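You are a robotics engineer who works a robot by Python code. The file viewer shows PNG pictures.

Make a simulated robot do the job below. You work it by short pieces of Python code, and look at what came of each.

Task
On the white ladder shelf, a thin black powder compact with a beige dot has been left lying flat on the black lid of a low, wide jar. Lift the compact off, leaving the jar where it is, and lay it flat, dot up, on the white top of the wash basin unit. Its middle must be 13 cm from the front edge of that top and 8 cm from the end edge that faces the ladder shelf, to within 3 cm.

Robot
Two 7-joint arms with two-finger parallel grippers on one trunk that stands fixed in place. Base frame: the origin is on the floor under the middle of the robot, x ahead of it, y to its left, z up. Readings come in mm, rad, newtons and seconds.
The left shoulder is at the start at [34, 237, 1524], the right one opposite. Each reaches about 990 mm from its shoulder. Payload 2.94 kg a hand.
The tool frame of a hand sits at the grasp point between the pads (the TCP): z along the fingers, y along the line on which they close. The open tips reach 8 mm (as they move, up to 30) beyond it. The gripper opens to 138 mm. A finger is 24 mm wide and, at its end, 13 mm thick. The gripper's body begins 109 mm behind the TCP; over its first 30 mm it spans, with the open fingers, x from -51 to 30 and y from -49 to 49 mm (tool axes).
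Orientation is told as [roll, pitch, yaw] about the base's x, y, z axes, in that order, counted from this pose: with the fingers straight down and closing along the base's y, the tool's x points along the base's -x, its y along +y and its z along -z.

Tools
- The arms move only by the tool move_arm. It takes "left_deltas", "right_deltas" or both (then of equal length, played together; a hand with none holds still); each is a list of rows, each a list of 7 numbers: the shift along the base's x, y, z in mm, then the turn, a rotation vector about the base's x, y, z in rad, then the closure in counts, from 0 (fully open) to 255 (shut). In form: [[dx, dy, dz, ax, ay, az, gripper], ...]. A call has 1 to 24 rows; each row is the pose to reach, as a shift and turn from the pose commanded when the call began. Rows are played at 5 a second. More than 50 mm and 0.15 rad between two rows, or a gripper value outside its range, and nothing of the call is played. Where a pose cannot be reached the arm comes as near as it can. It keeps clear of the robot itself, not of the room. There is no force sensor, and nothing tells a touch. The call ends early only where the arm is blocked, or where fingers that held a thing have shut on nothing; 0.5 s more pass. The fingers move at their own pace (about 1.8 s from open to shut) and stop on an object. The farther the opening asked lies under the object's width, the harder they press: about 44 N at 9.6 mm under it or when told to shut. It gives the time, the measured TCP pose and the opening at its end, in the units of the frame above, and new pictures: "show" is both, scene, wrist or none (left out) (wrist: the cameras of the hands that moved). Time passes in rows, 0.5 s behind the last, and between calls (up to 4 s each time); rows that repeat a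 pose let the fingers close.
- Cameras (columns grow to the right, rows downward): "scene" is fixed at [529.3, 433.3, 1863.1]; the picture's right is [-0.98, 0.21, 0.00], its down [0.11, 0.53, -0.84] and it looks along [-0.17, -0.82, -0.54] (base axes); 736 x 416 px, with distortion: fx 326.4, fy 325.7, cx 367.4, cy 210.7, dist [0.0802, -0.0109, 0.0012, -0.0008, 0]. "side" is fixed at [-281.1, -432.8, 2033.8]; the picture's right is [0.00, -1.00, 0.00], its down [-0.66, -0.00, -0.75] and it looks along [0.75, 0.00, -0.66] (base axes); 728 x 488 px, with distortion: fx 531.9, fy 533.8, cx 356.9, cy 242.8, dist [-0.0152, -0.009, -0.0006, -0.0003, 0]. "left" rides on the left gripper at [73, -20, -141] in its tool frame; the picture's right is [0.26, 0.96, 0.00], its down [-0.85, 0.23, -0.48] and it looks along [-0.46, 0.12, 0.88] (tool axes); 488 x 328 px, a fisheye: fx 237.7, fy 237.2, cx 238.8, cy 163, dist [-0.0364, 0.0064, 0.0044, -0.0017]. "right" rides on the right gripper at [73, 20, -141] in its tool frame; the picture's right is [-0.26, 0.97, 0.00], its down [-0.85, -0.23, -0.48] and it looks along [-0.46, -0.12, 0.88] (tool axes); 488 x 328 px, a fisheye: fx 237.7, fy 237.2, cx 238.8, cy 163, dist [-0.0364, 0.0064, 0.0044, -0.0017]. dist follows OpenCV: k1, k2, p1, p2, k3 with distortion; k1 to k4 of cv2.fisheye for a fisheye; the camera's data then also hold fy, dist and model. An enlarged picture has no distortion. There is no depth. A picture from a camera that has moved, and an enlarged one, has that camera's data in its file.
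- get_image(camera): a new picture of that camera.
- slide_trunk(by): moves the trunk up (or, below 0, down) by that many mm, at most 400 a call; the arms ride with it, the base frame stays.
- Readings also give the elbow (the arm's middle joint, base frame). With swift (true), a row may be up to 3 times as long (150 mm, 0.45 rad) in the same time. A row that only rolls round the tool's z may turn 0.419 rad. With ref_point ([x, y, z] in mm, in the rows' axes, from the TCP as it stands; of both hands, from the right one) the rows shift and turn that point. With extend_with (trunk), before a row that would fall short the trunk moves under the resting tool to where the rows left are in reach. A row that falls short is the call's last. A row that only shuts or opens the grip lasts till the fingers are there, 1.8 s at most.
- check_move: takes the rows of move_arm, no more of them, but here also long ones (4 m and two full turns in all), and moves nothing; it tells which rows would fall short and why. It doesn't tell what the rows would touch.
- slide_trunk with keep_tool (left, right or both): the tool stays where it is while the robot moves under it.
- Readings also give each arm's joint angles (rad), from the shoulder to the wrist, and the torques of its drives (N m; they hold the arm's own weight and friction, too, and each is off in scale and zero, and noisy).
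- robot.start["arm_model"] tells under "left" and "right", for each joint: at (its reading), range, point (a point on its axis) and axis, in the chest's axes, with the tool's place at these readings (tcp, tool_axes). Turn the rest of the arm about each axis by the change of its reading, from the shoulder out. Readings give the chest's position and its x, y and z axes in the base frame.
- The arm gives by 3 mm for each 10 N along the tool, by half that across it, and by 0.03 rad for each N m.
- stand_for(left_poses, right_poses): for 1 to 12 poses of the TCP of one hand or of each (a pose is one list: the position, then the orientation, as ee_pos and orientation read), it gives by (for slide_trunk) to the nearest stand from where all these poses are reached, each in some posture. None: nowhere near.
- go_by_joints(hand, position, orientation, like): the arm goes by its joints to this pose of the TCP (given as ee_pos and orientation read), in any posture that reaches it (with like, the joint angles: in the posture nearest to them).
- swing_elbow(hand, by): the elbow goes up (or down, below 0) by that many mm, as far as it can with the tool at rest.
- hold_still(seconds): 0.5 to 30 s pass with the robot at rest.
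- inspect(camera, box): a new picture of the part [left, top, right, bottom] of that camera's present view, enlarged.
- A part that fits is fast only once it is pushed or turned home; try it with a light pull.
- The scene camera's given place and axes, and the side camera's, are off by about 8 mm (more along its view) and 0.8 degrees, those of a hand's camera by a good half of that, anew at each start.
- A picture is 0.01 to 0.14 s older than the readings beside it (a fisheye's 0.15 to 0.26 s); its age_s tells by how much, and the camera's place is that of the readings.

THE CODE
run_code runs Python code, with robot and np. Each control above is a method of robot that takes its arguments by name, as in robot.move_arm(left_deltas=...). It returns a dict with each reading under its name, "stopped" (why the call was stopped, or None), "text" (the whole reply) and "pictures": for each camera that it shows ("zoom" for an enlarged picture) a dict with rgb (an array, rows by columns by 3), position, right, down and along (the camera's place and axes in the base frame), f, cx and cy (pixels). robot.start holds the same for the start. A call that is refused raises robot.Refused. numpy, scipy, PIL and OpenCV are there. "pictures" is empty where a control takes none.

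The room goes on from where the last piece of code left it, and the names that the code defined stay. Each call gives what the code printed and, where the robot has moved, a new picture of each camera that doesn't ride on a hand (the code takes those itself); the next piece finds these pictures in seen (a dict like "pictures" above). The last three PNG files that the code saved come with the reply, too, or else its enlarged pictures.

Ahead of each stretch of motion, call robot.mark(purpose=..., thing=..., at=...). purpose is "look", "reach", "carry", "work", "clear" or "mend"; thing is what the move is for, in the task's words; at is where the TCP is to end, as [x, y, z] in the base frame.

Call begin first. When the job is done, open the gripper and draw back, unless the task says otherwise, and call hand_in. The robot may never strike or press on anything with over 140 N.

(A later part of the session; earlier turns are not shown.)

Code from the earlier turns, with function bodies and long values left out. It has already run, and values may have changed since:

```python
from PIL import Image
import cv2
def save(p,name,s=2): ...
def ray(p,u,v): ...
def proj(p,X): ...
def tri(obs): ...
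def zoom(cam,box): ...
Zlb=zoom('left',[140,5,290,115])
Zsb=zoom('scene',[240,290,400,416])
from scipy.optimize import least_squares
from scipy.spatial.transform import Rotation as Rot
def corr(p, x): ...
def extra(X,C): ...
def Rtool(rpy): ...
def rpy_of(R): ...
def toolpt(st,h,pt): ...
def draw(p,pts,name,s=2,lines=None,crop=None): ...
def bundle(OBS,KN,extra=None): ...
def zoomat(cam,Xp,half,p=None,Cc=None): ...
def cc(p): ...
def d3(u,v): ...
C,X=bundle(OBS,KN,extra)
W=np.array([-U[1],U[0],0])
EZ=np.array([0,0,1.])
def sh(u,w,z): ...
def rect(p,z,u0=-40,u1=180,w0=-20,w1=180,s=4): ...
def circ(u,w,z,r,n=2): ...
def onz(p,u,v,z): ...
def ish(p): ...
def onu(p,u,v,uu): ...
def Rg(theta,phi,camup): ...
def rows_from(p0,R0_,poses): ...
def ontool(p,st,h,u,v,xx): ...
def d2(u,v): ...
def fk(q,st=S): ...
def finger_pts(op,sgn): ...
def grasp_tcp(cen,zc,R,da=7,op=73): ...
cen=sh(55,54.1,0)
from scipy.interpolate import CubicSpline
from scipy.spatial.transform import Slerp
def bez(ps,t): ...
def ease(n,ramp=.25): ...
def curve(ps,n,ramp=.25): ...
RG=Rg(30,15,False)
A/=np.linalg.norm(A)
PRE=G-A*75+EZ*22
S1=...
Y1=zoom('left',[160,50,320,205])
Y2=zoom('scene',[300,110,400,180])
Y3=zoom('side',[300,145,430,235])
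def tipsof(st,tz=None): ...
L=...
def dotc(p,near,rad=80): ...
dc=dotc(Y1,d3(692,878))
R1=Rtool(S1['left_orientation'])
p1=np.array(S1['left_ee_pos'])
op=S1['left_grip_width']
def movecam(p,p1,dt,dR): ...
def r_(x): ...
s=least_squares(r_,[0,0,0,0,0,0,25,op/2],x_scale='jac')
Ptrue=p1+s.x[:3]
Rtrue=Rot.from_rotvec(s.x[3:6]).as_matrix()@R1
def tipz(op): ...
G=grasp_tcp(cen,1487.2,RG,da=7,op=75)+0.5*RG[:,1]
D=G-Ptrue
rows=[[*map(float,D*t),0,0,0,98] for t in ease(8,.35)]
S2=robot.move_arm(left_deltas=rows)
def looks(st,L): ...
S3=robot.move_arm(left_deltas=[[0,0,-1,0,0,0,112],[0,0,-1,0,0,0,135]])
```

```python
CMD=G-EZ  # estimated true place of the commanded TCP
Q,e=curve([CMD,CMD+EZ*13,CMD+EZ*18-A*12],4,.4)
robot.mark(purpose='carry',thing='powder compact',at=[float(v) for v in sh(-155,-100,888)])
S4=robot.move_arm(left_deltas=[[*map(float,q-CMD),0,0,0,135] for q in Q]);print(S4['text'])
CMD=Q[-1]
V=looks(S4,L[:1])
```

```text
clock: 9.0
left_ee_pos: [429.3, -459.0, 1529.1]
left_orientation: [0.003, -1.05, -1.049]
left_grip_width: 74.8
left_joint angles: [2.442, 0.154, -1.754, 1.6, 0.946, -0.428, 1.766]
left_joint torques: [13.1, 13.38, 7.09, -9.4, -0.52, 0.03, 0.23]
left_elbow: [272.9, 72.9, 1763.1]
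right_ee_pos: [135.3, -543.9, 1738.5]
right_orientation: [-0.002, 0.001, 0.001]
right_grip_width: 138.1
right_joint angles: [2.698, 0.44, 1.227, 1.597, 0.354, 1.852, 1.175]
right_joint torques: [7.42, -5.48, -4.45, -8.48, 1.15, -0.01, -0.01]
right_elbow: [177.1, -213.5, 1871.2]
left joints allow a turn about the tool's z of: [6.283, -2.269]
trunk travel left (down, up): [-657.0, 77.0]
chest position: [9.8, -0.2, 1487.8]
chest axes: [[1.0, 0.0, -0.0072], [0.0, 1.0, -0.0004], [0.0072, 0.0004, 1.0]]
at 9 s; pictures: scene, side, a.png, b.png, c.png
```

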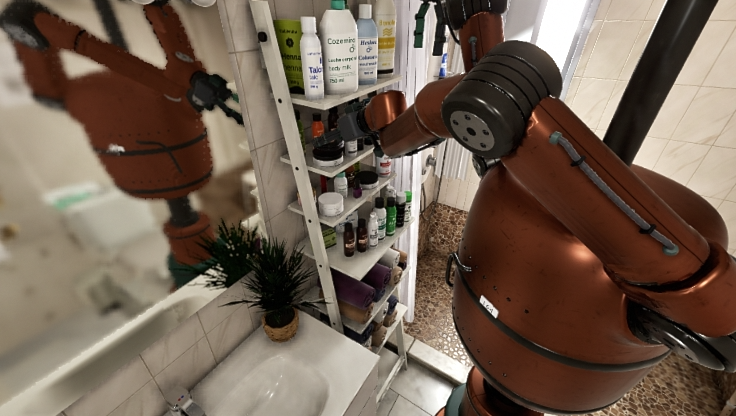

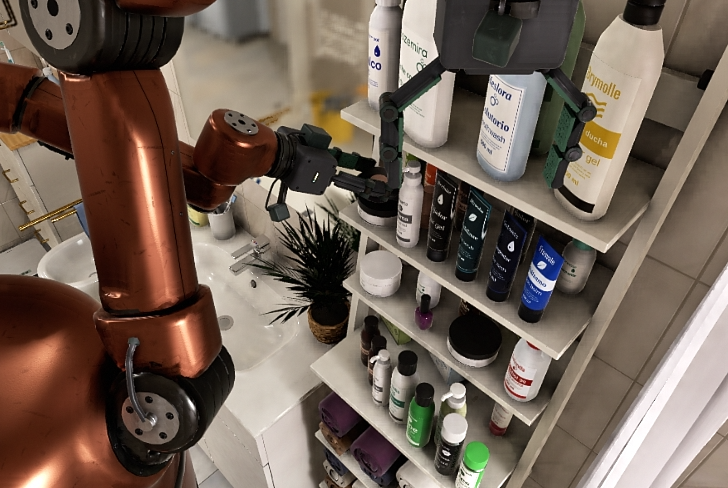

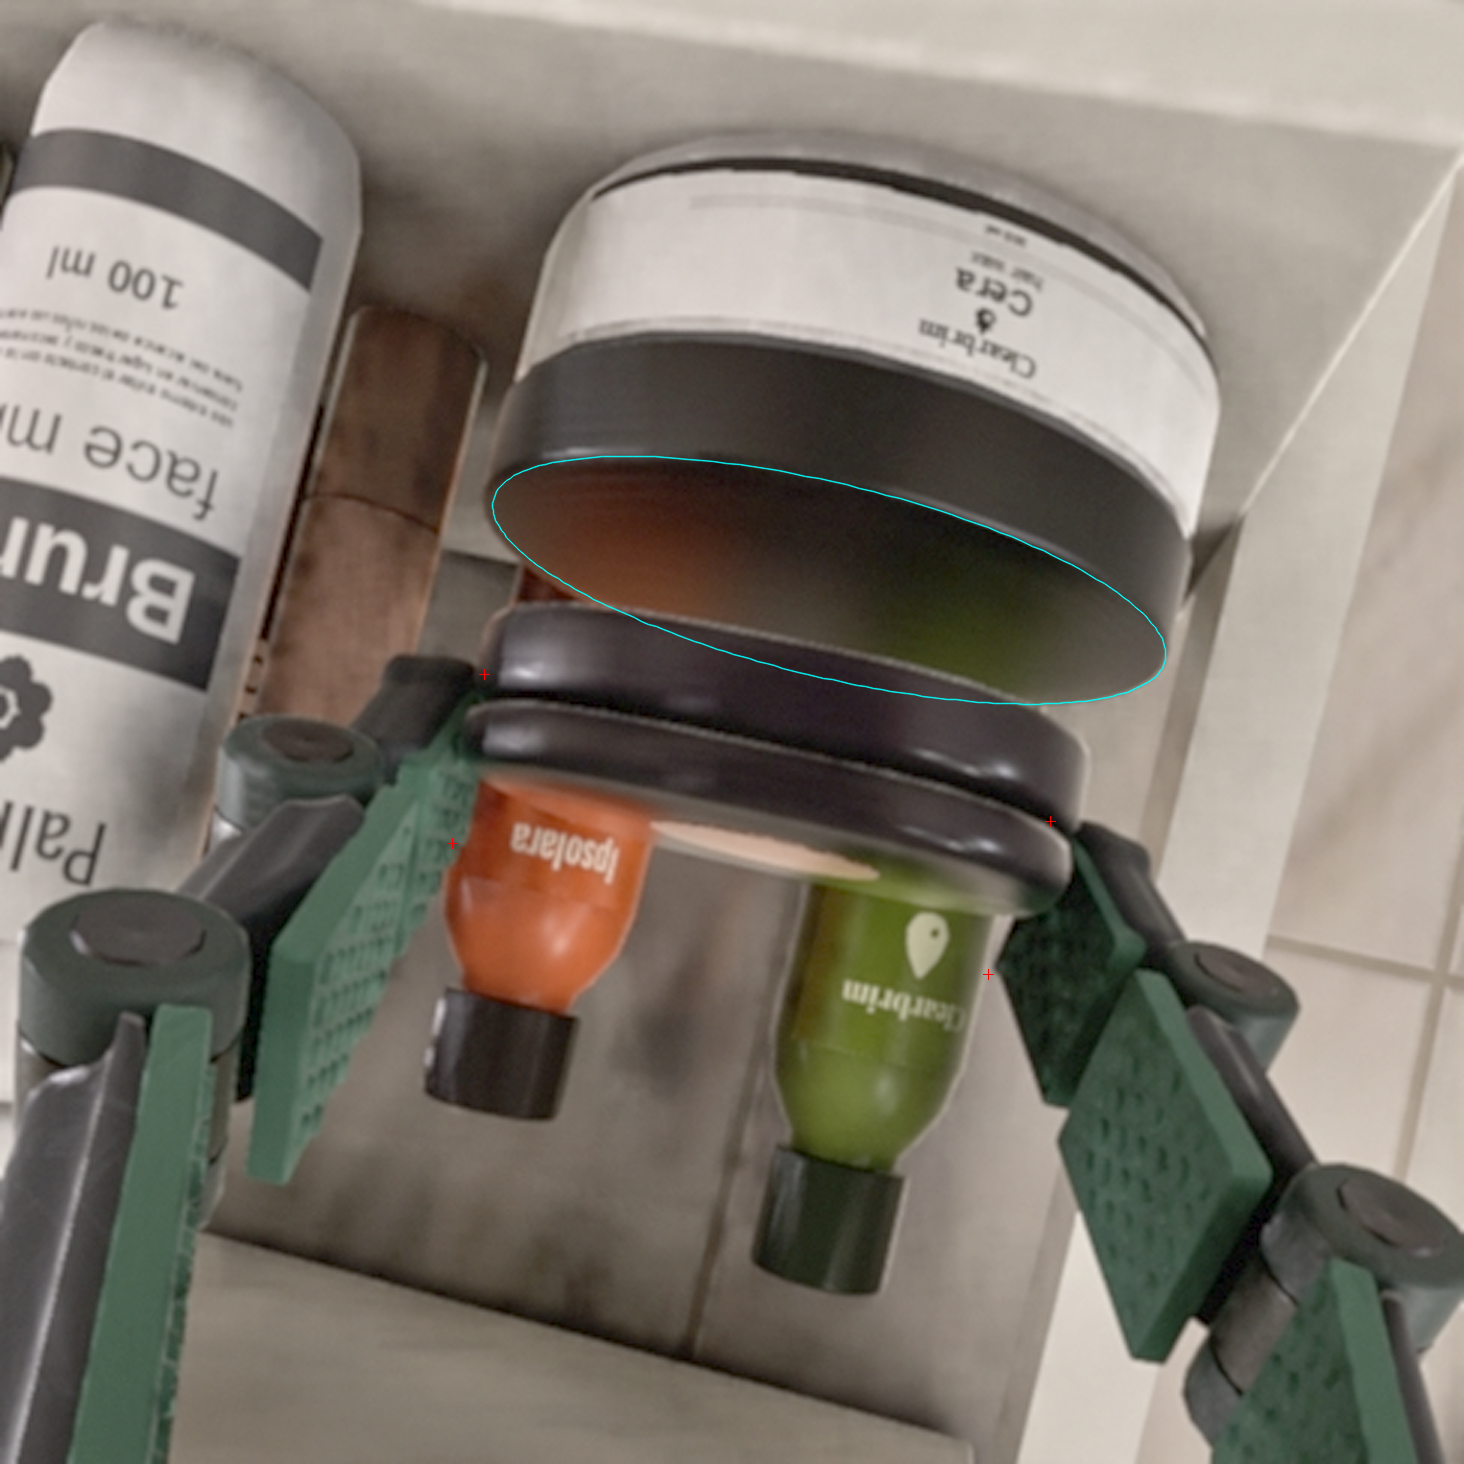

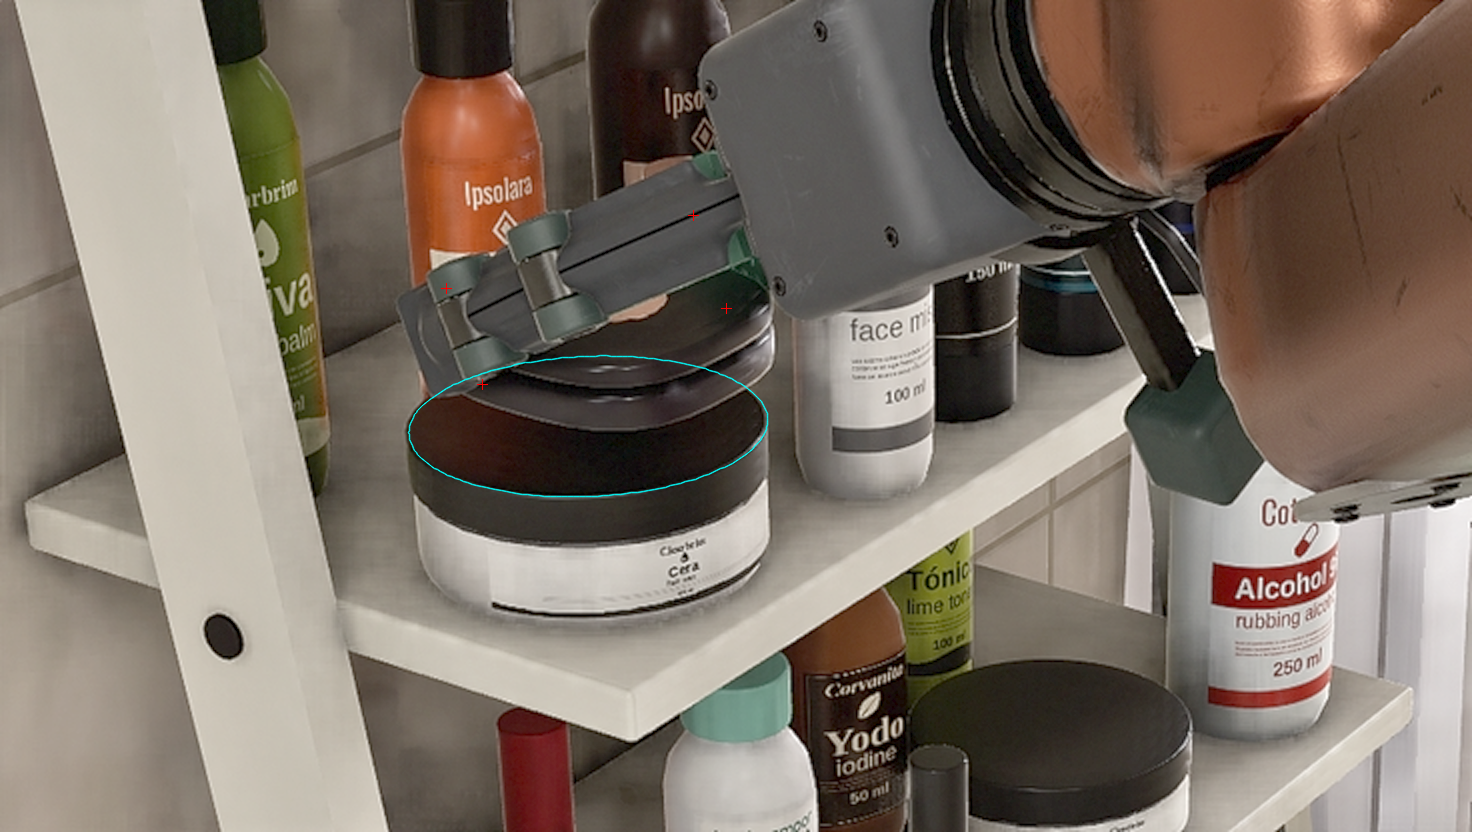

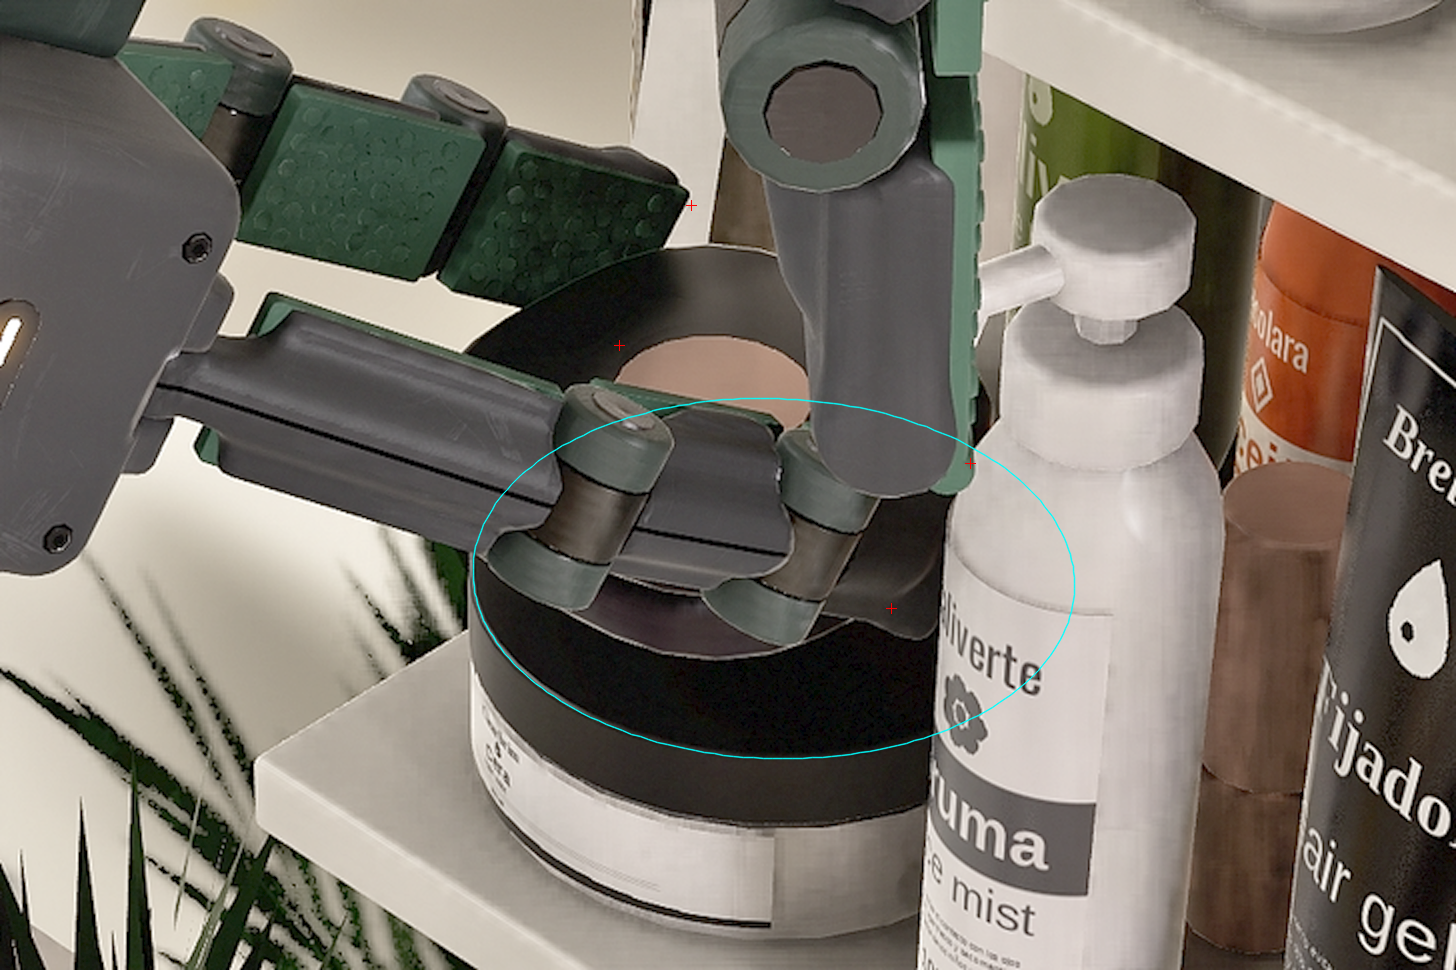

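```python
for a in[(198,252),(210,270),(173,252),(200,294)]:
    for b in[(412,46),(395,30),(372,68),(362,22)]:
        Xp,r=tri([(cc(Zlb),*a),(cc(Zsb),*b)])
        if r[0]<3: print(a,b,ish(Xp),r)
Zp=zoom('side',[225,225,385,375]);Zp['cam']='side'
Zp2=zoom('scene',[250,255,380,365]);Zp2['cam']='scene'
LT=[circ(-153,-90,862,37,2.8),np.array([sh(-73,100,862),sh(-73,-220,862),sh(-400,-220,862)])]
draw(cc(Zp),[],'a.png',lines=LT);draw(cc(Zp2),[],'b.png',lines=LT);draw(cc(Zlb),[],'c.png',lines=LT,s=3)
```

```text
(198, 252) (412, 46) [-138.785  -94.484 1102.9  ] [2.2, 2.2]
(200, 294) (372, 68) [-172.429  -72.542 1094.   ] [0.7, 0.7]
at 9 s; pictures: a.png, b.png, c.png
```

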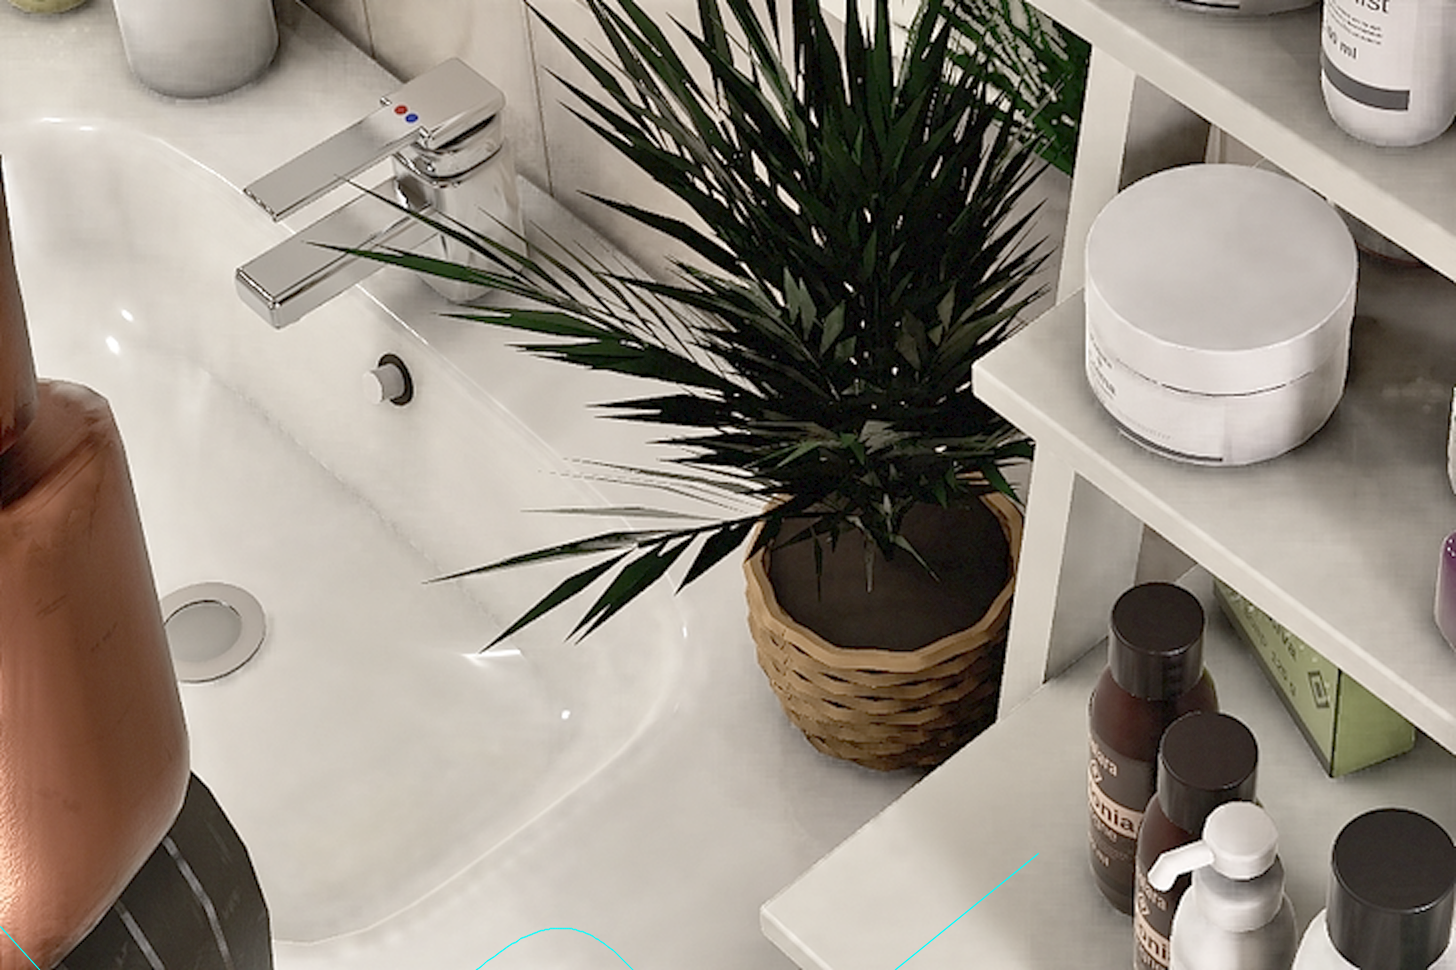

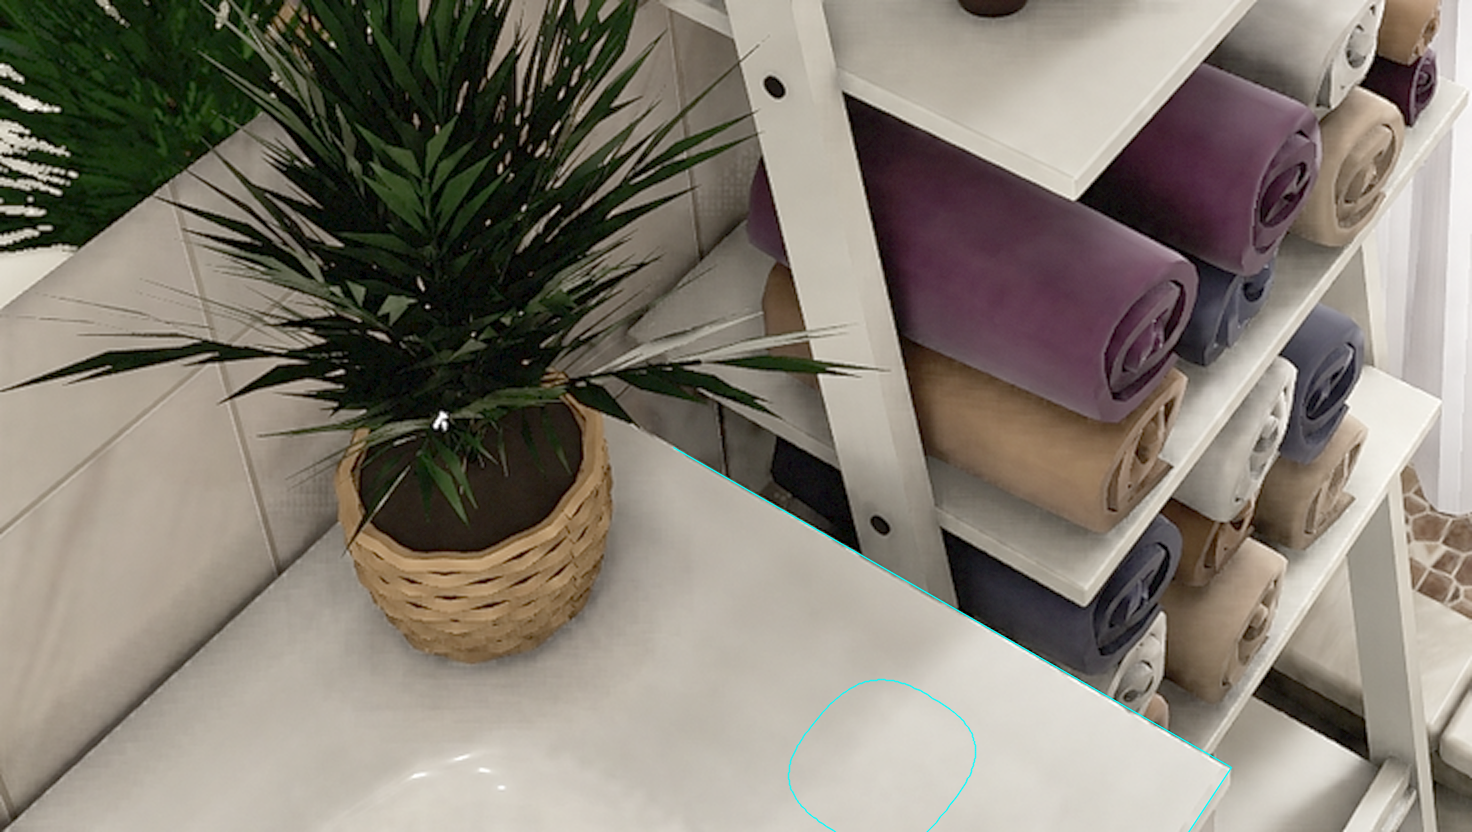

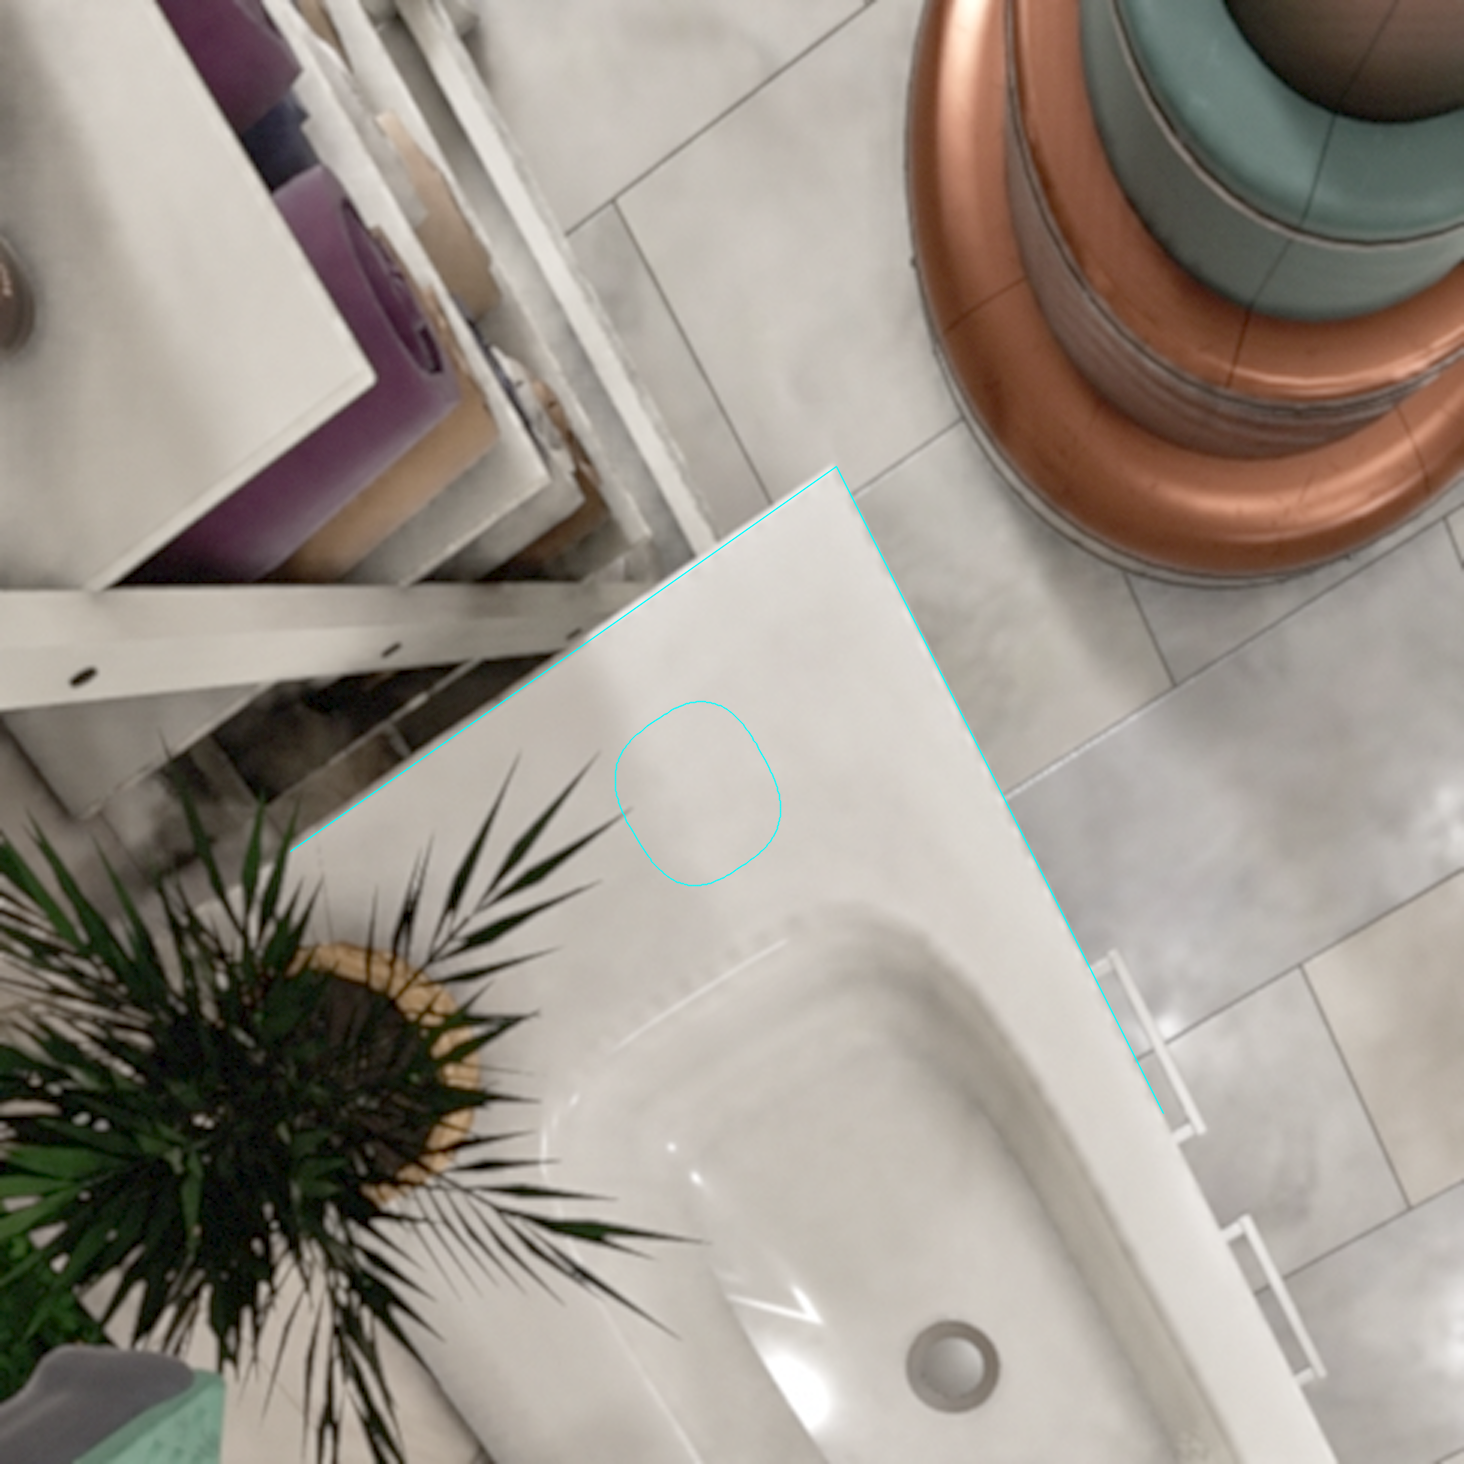

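```python
LEAF=[]
for a in[(600,752),(635,806),(520,752),(602,880),(712,1242)]:
    for b in[(482,652),(422,582),(567,640),(520,510),(305,243)]:
        Xp,r=tri([(cc(Zlb),*d3(*a)),(cc(Zp),*d2(*b))])
        if r[0]<2.5: print(a,b,ish(Xp),r,proj(cc(Zp2),Xp)*2);LEAF.append(Xp)
# compact centre (bottom) relative to the commanded TCP
off=sh(55,54.3,1484.3)-(G+0.7*EZ)
offT=RG.T@off;print(off,offT)
TGT=sh(-153,-90,862)
for phi in(15,25,35):
    RP=Rg(30,phi,False);PL=TGT-RP@offT
    AP=RP[:,2].copy();AP[2]=0;AP/=np.linalg.norm(AP)
    HOV=PL+EZ*35-W*6
    way=np.array([CMD,CMD-A*45+EZ*2,sh(12,-62,1520),sh(-45,-118,1455),sh(-105,-155,1310),sh(-140,-166,1150),sh(-152,-150,1040),HOV+EZ*45-W*16,HOV])
    d=np.concatenate([[0],np.cumsum(np.linalg.norm(np.diff(way,axis=0),axis=1))])
    cs=CubicSpline(d,way,bc_type='natural');e=ease(24,.3)
    Q=cs(e*d[-1]);sl=Slerp([0,1],Rot.from_matrix([RG,RP]))
    poses=[(q,sl(np.clip((t-.15)/.5,0,1)).as_matrix(),135) for q,t in zip(Q,e)]
    rows=rows_from(CMD,RG,poses)
    print(phi,d[-1],np.linalg.norm(np.diff(Q,axis=0),axis=1).max(),robot.check_move(left_deltas=rows)['text'])
    print(robot.check_move(left_deltas=rows[1:]+rows_from(CMD,RG,[(PL-5*EZ,RP,135)]))['text'])
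print(ish(Q))
```

```text
(600, 752) (482, 652) [-137.374  -99.576 1105.4  ] [0.3, 0.3] [[893.778 366.778]]
(635, 806) (422, 582) [-159.934 -104.299 1127.3  ] [0.5, 0.5] [[864.751 371.851]]
(520, 752) (567, 640) [-122.791  -74.129 1103.1  ] [0.8, 0.8] [[864.848 319.426]]
(602, 880) (305, 243) [-181.433 -109.8   1276.3  ] [1.2, 1.2] [[814.378 118.718]]
(712, 1242) (305, 243) [-300.682  -47.71  1152.6  ] [0.6, 0.6] [[475.284 523.887]]
[  4.328  -8.38  -26.826] [18.521 -0.448 21.572]
15 768.803596133335 44.310455970083616 every row is in reach
every row is in reach
25 769.1361712300569 44.32761272638432 every row is in reach
every row is in reach
35 769.5896964545695 44.35248736777533 every row is in reach
every row is in reach
[[  47.568   27.495 1527.889]
 [  44.666   15.491 1528.7  ]
 [  39.798   -2.209 1529.411]
 [  31.477  -25.316 1528.668]
 [  18.08   -52.276 1523.643]
 [  -1.046  -79.151 1509.571]
 [ -24.836 -102.479 1483.538]
 [ -48.021 -120.167 1450.121]
 [ -67.537 -133.54  1413.592]
 [ -83.748 -143.608 1375.001]
 [ -97.472 -151.207 1334.963]
 [-109.52  -157.161 1294.086]
 [-120.283 -161.826 1252.719]
 [-129.597 -164.925 1210.855]
 [-137.256 -166.139 1168.464]
 [-143.097 -165.095 1125.554]
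 [-147.613 -160.533 1082.777]
 [-151.733 -150.811 1042.419]
 [-155.549 -137.419 1008.992]
 [-158.09  -124.862  981.459]
 [-159.03  -115.605  958.98 ]
 [-159.052 -109.427  941.69 ]
 [-158.882 -105.479  929.932]
 [-158.771 -103.46   923.826]]
at 9 s; pictures: scene, side
```

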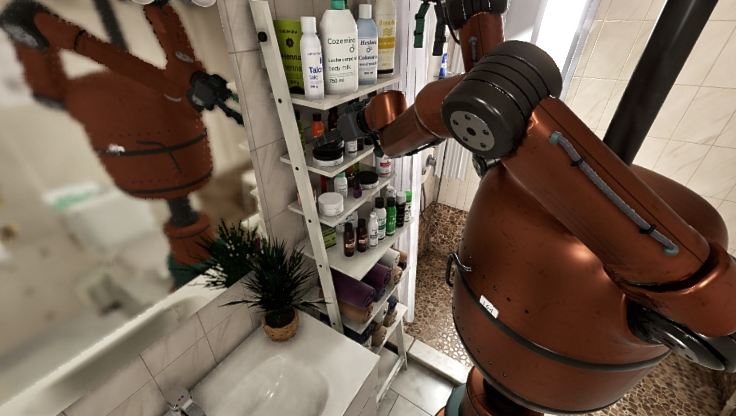

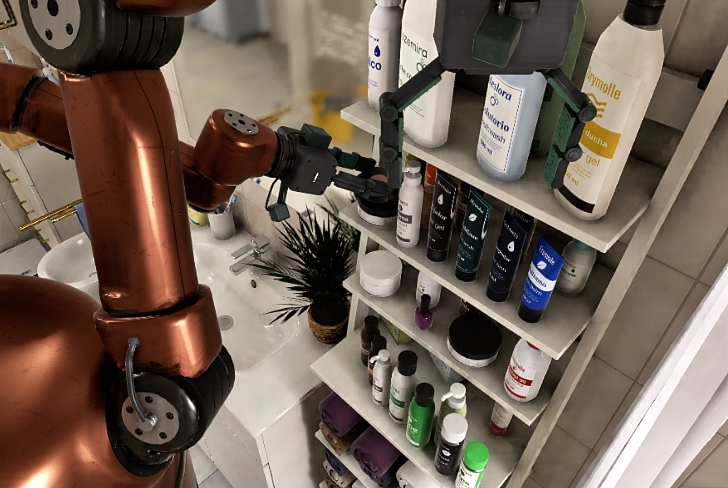

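```python
RP=Rg(30,25,False);PL=TGT-RP@offT
AP=RP[:,2].copy();AP[2]=0;AP/=np.linalg.norm(AP)
HOV=PL+EZ*32-W*5
way=np.array([CMD,CMD-A*45+EZ*2,sh(12,-62,1520),sh(-45,-120,1455),sh(-105,-161,1310),sh(-140,-174,1150),sh(-152,-155,1040),HOV+EZ*45-W*17,HOV])
d=np.concatenate([[0],np.cumsum(np.linalg.norm(np.diff(way,axis=0),axis=1))])
cs=CubicSpline(d,way,bc_type='natural');e=ease(24,.3)
Q=cs(e*d[-1]);sl=Slerp([0,1],Rot.from_matrix([RG,RP]))
poses=[(q,sl(np.clip((t-.15)/.5,0,1)).as_matrix(),135) for q,t in zip(Q,e)]
rows=rows_from(CMD,RG,poses)
ck=robot.check_move(left_deltas=rows)['text'];print(ck)
if ck.startswith('every'):
    robot.mark(purpose='carry',thing='powder compact',at=[float(v) for v in PL])
    S5=robot.move_arm(left_deltas=rows,show='wrist');print(S5['text'],HOV,rpy_of(RP));CMD=HOV.copy()
    V1=zoom('left',[130,50,340,230]);V1['cam']='left'
    V2=zoom('scene',[280,300,400,400]);V2['cam']='scene'
    V3=zoom('side',[210,320,350,450]);V3['cam']='side'
    for Y,n in((V1,'a'),(V2,'b'),(V3,'c')): draw(cc(Y),tipsof(S5),n+'.png',s=3 if n=='a' else 2,lines=LT)
```

```text
every row is in reach
clock: 14.9
left_ee_pos: [478.6, -216.5, 920.7]
left_orientation: [-0.008, -1.052, -1.215]
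left_grip_width: 74.8
left_joint angles: [0.6, 0.216, -1.361, 1.07, -0.991, 0.087, 1.658]
left_joint torques: [14.22, -2.16, 6.29, 7.45, 0.11, 0.06, 0.31]
left_elbow: [247.9, 277.4, 1184.0]
right_ee_pos: [135.3, -543.7, 1738.6]
right_orientation: [-0.002, 0.001, 0.001]
right_grip_width: 138.1
right_joint angles: [2.697, 0.44, 1.227, 1.597, 0.354, 1.852, 1.175]
right_joint torques: [7.52, -5.02, -4.15, -8.75, 1.1, 0.02, -0.02]
right_elbow: [175.8, -217.0, 1872.3]
left joints allow a turn about the tool's z of: [4.887, -3.665]
trunk travel left (down, up): [-657.0, 77.0]
chest position: [9.6, 0.1, 1487.8]
chest axes: [[1.0, 0.0, -0.0071], [0.0, 1.0, -0.0005], [0.0071, 0.0005, 1.0]] [ 481.773 -215.373  920.826] [ 0.    -1.047 -1.221]
at 15 s; pictures: scene, side, a.png, b.png, c.png
```

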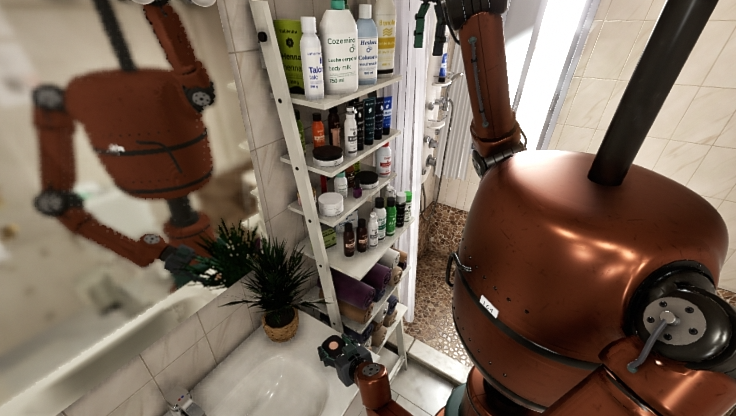

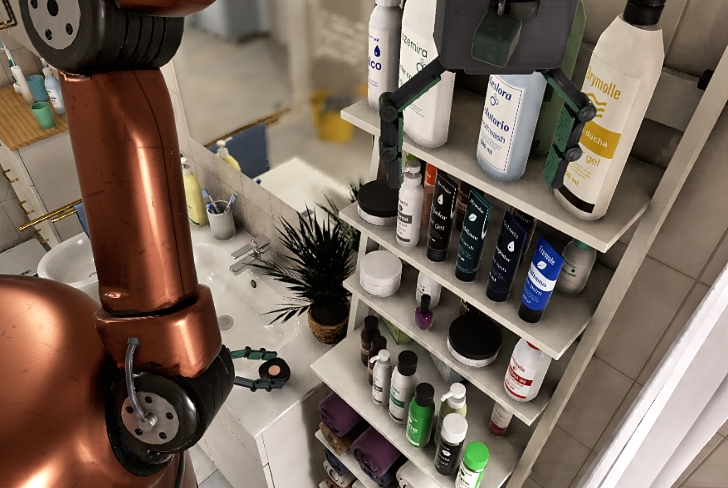

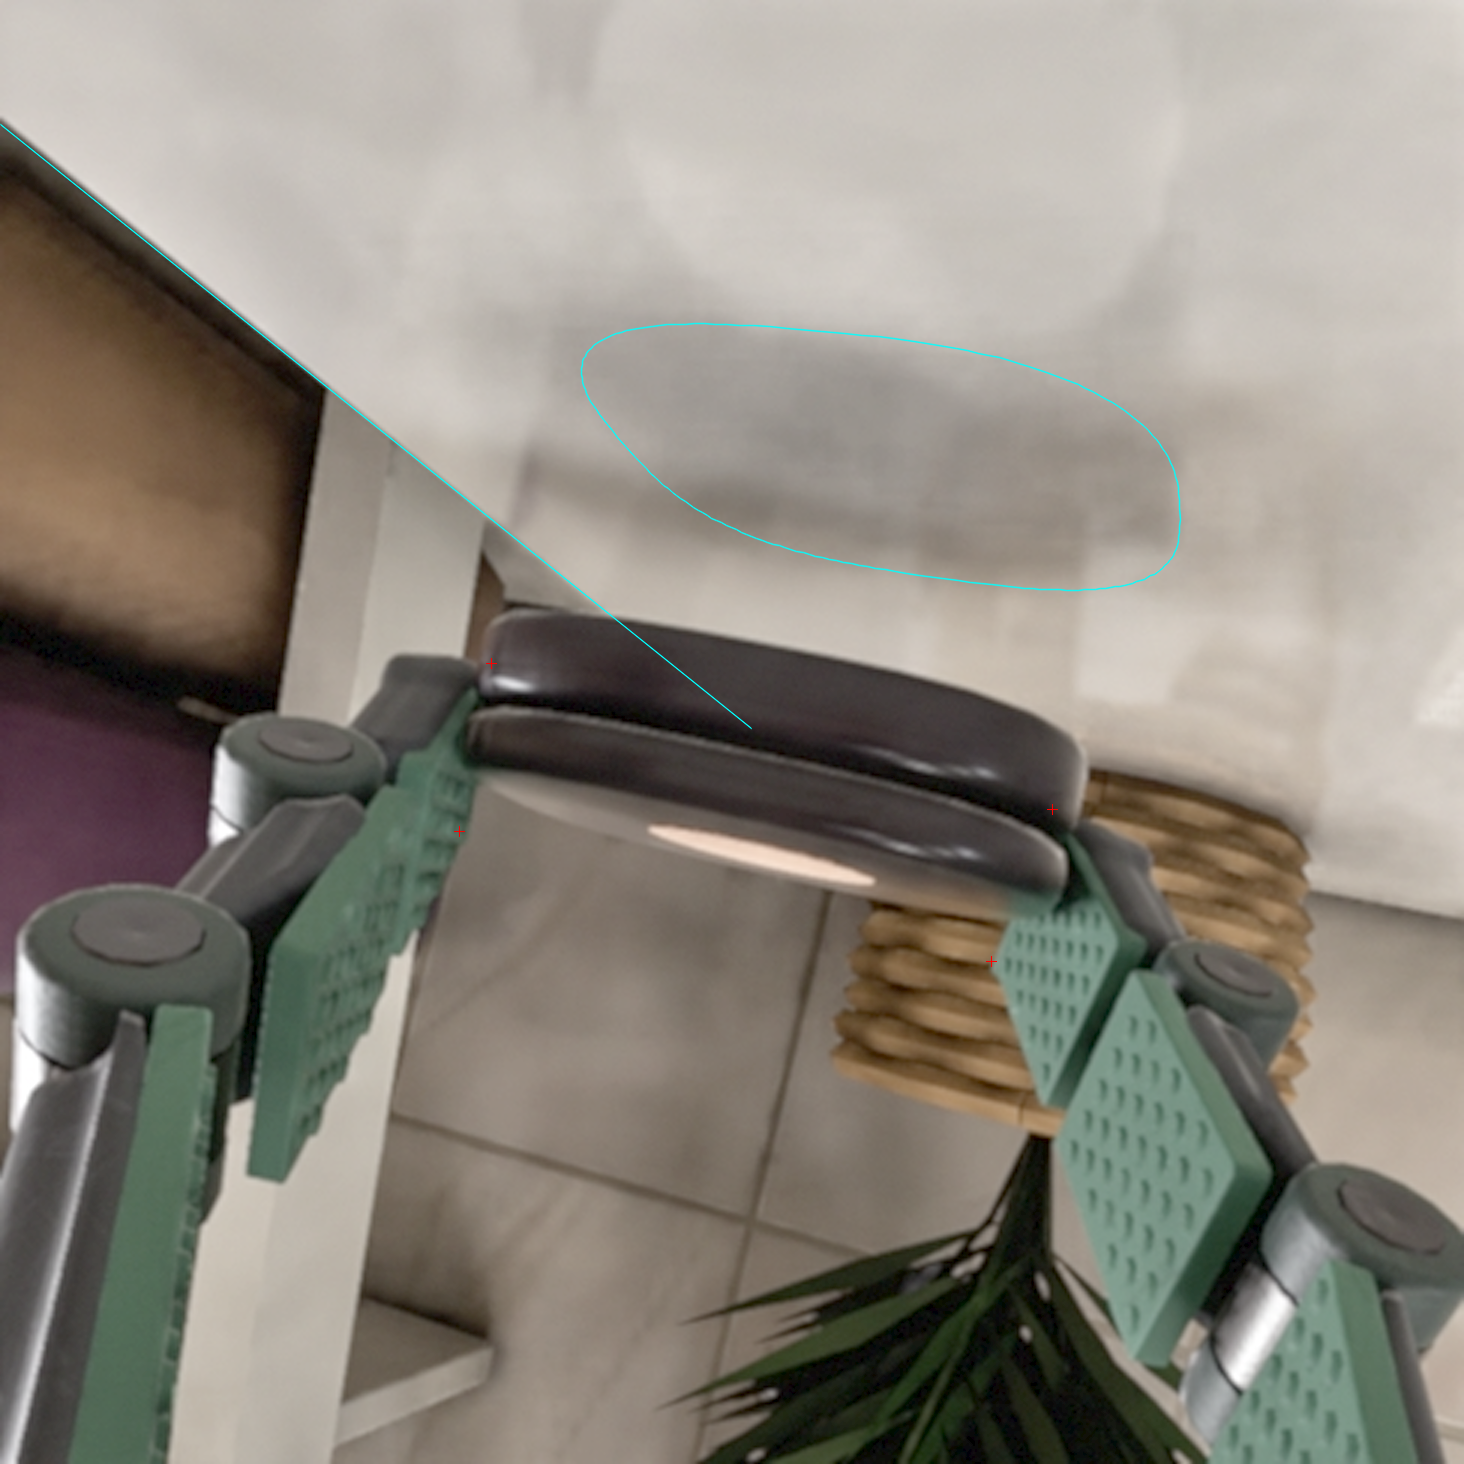

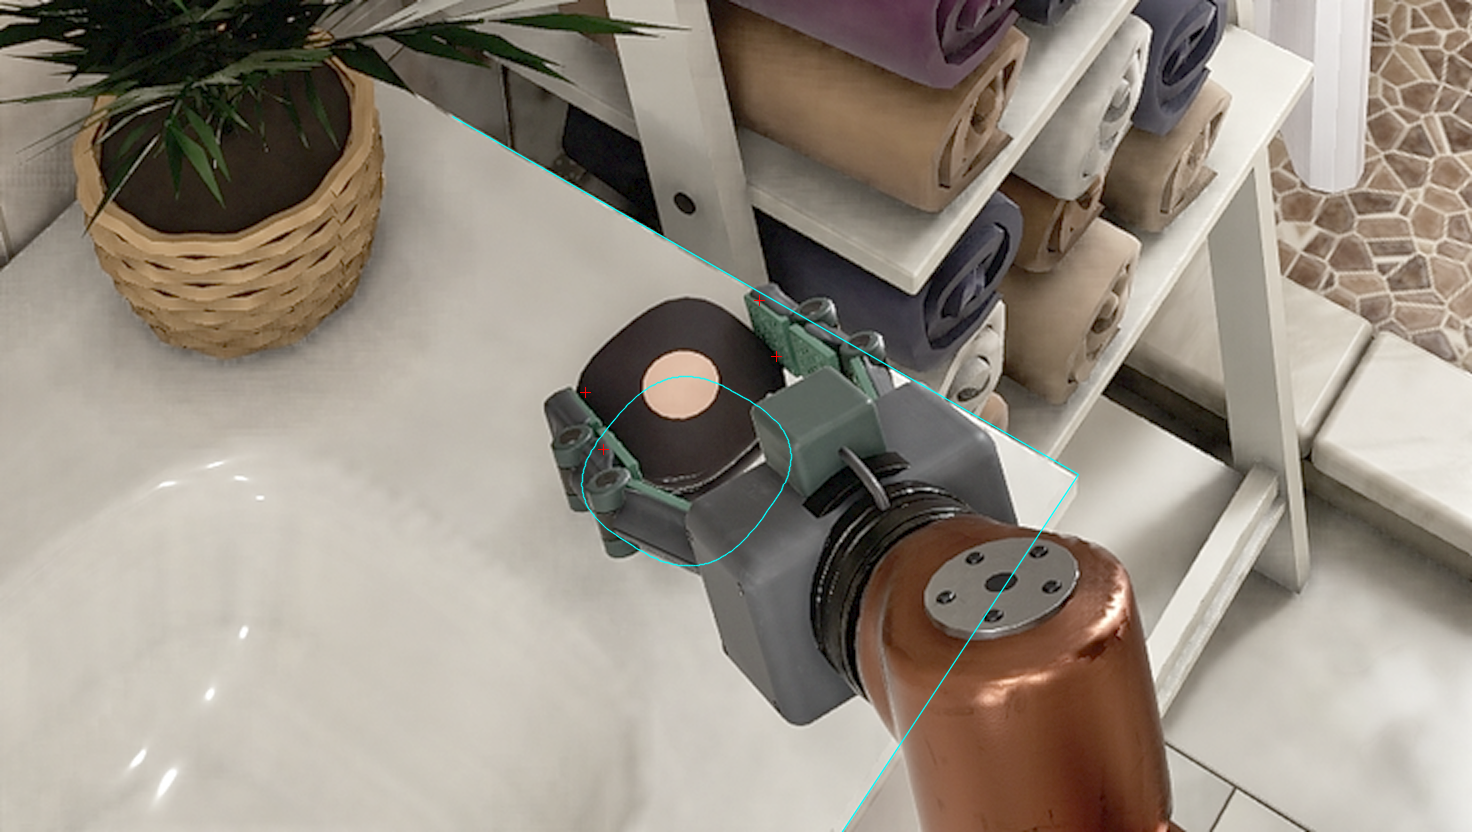

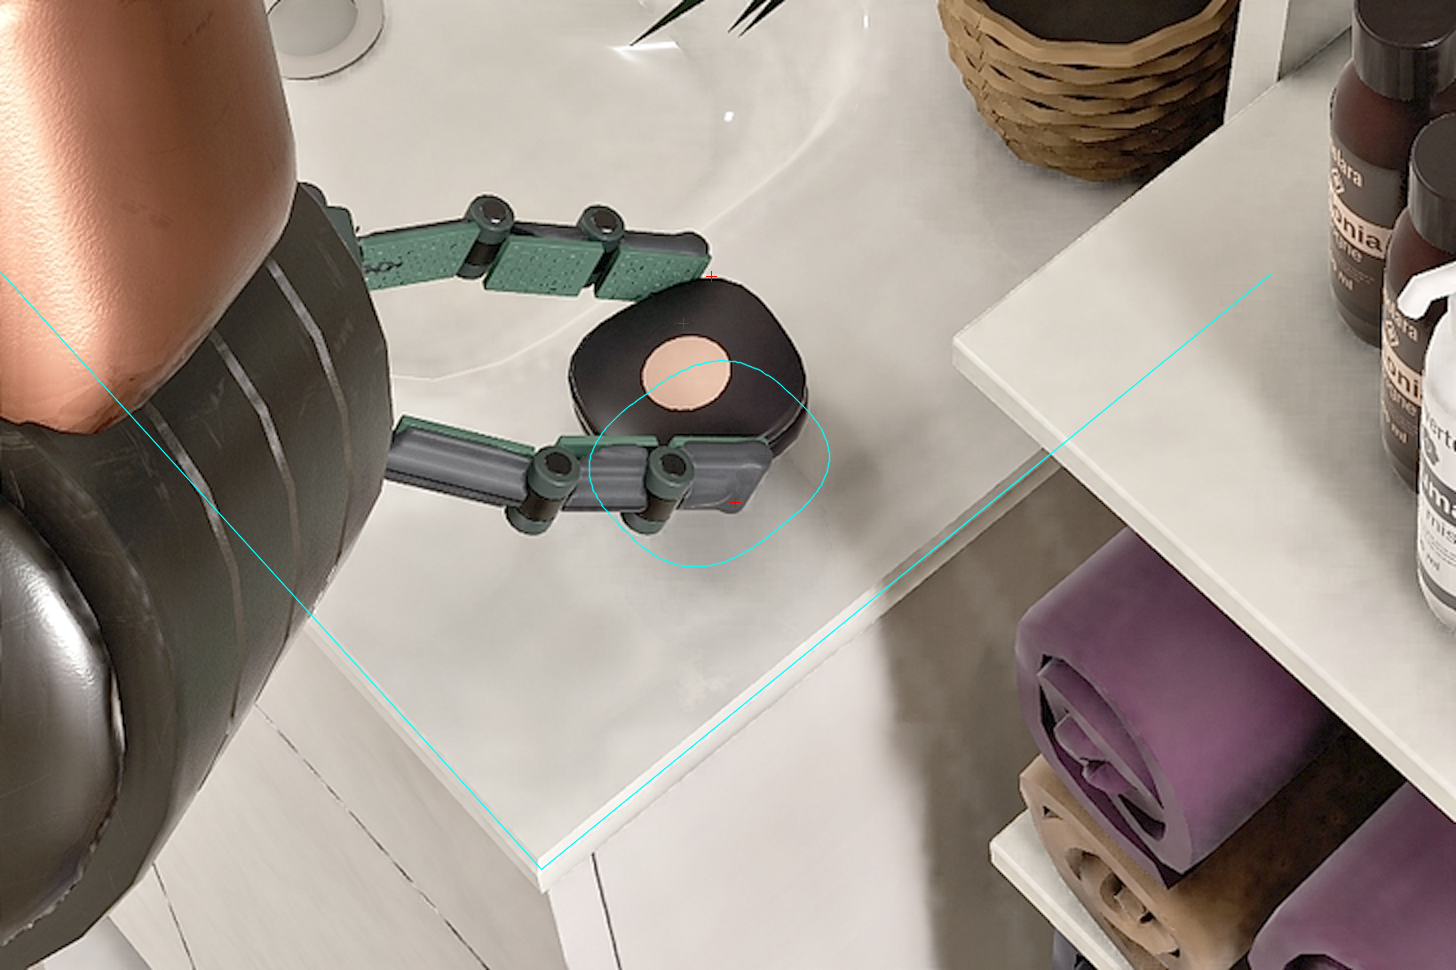

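```python
a=dotc(V2,d2(681,384));b=dotc(V3,d2(686,372));c=dotc(V1,d3(760,855));print(a,b,c)
Dn,r=tri([(cc(V2),*a[:2]),(cc(V3),*b[:2])]);print('dot',ish(Dn),r)
K1=zoom('scene',[350,335,410,385]);K1['cam']='scene'
K2=zoom('side',[225,400,300,465]);K2['cam']='side'
def enh(p,Xp,h=40,s=10):
    u,v=proj(cc(p),Xp)[0].round().astype(int)
    im=p['rgb'][v-h:v+h,u-h:u+h].astype(float)
    im=np.clip((im-110)/(235-110),0,1)*255
    print('origin',u-h,v-h)
    return cv2.resize(im.astype(np.uint8),None,fx=s,fy=s,interpolation=cv2.INTER_CUBIC)
Image.fromarray(np.hstack([enh(K1,X['basin']),enh(K2,X['basin'])])).save('a.png')
draw(cc(dict(S5['pictures']['left'],cam='left')),[],'b.png',s=3,lines=[np.linspace(sh(-73,200,862),sh(-73,-200,862),50),np.linspace(sh(-73,210,862),sh(-500,210,862),50)])
for uv in[(0,122),(325,390),(480,517)]: print('edge by hand cam at u=-73,-76',ish(onu(cc(V1),*d3(*uv),-73)),ish(onu(cc(V1),*d3(*uv),-76)))
o,dd=ray(cc(V1),*c[:2]);print('dot by hand cam',ish(o+dd*((Dn-o)@dd)))
```

```text
(np.float64(339.9216300940439), np.float64(191.91745036572624), 957) (np.float64(342.71416596814754), np.float64(186.00419111483654), 1193) (np.float64(253.38988095238096), np.float64(284.8452380952381), 336)
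dot [-153.35   -91.646  916.   ] [0.9, 0.9]
origin 327 138
origin 266 229
edge by hand cam at u=-73,-76 [ -73.    -155.086  861.786] [ -76.    -157.404  863.282]
edge by hand cam at u=-73,-76 [-73.    -98.898 862.524] [ -76.    -102.492  864.003]
edge by hand cam at u=-73,-76 [-73.    -53.873 862.995] [-76.    -58.489 864.463]
dot by hand cam [-149.82   -93.094  913.097]
at 15 s; pictures: a.png, b.png
```

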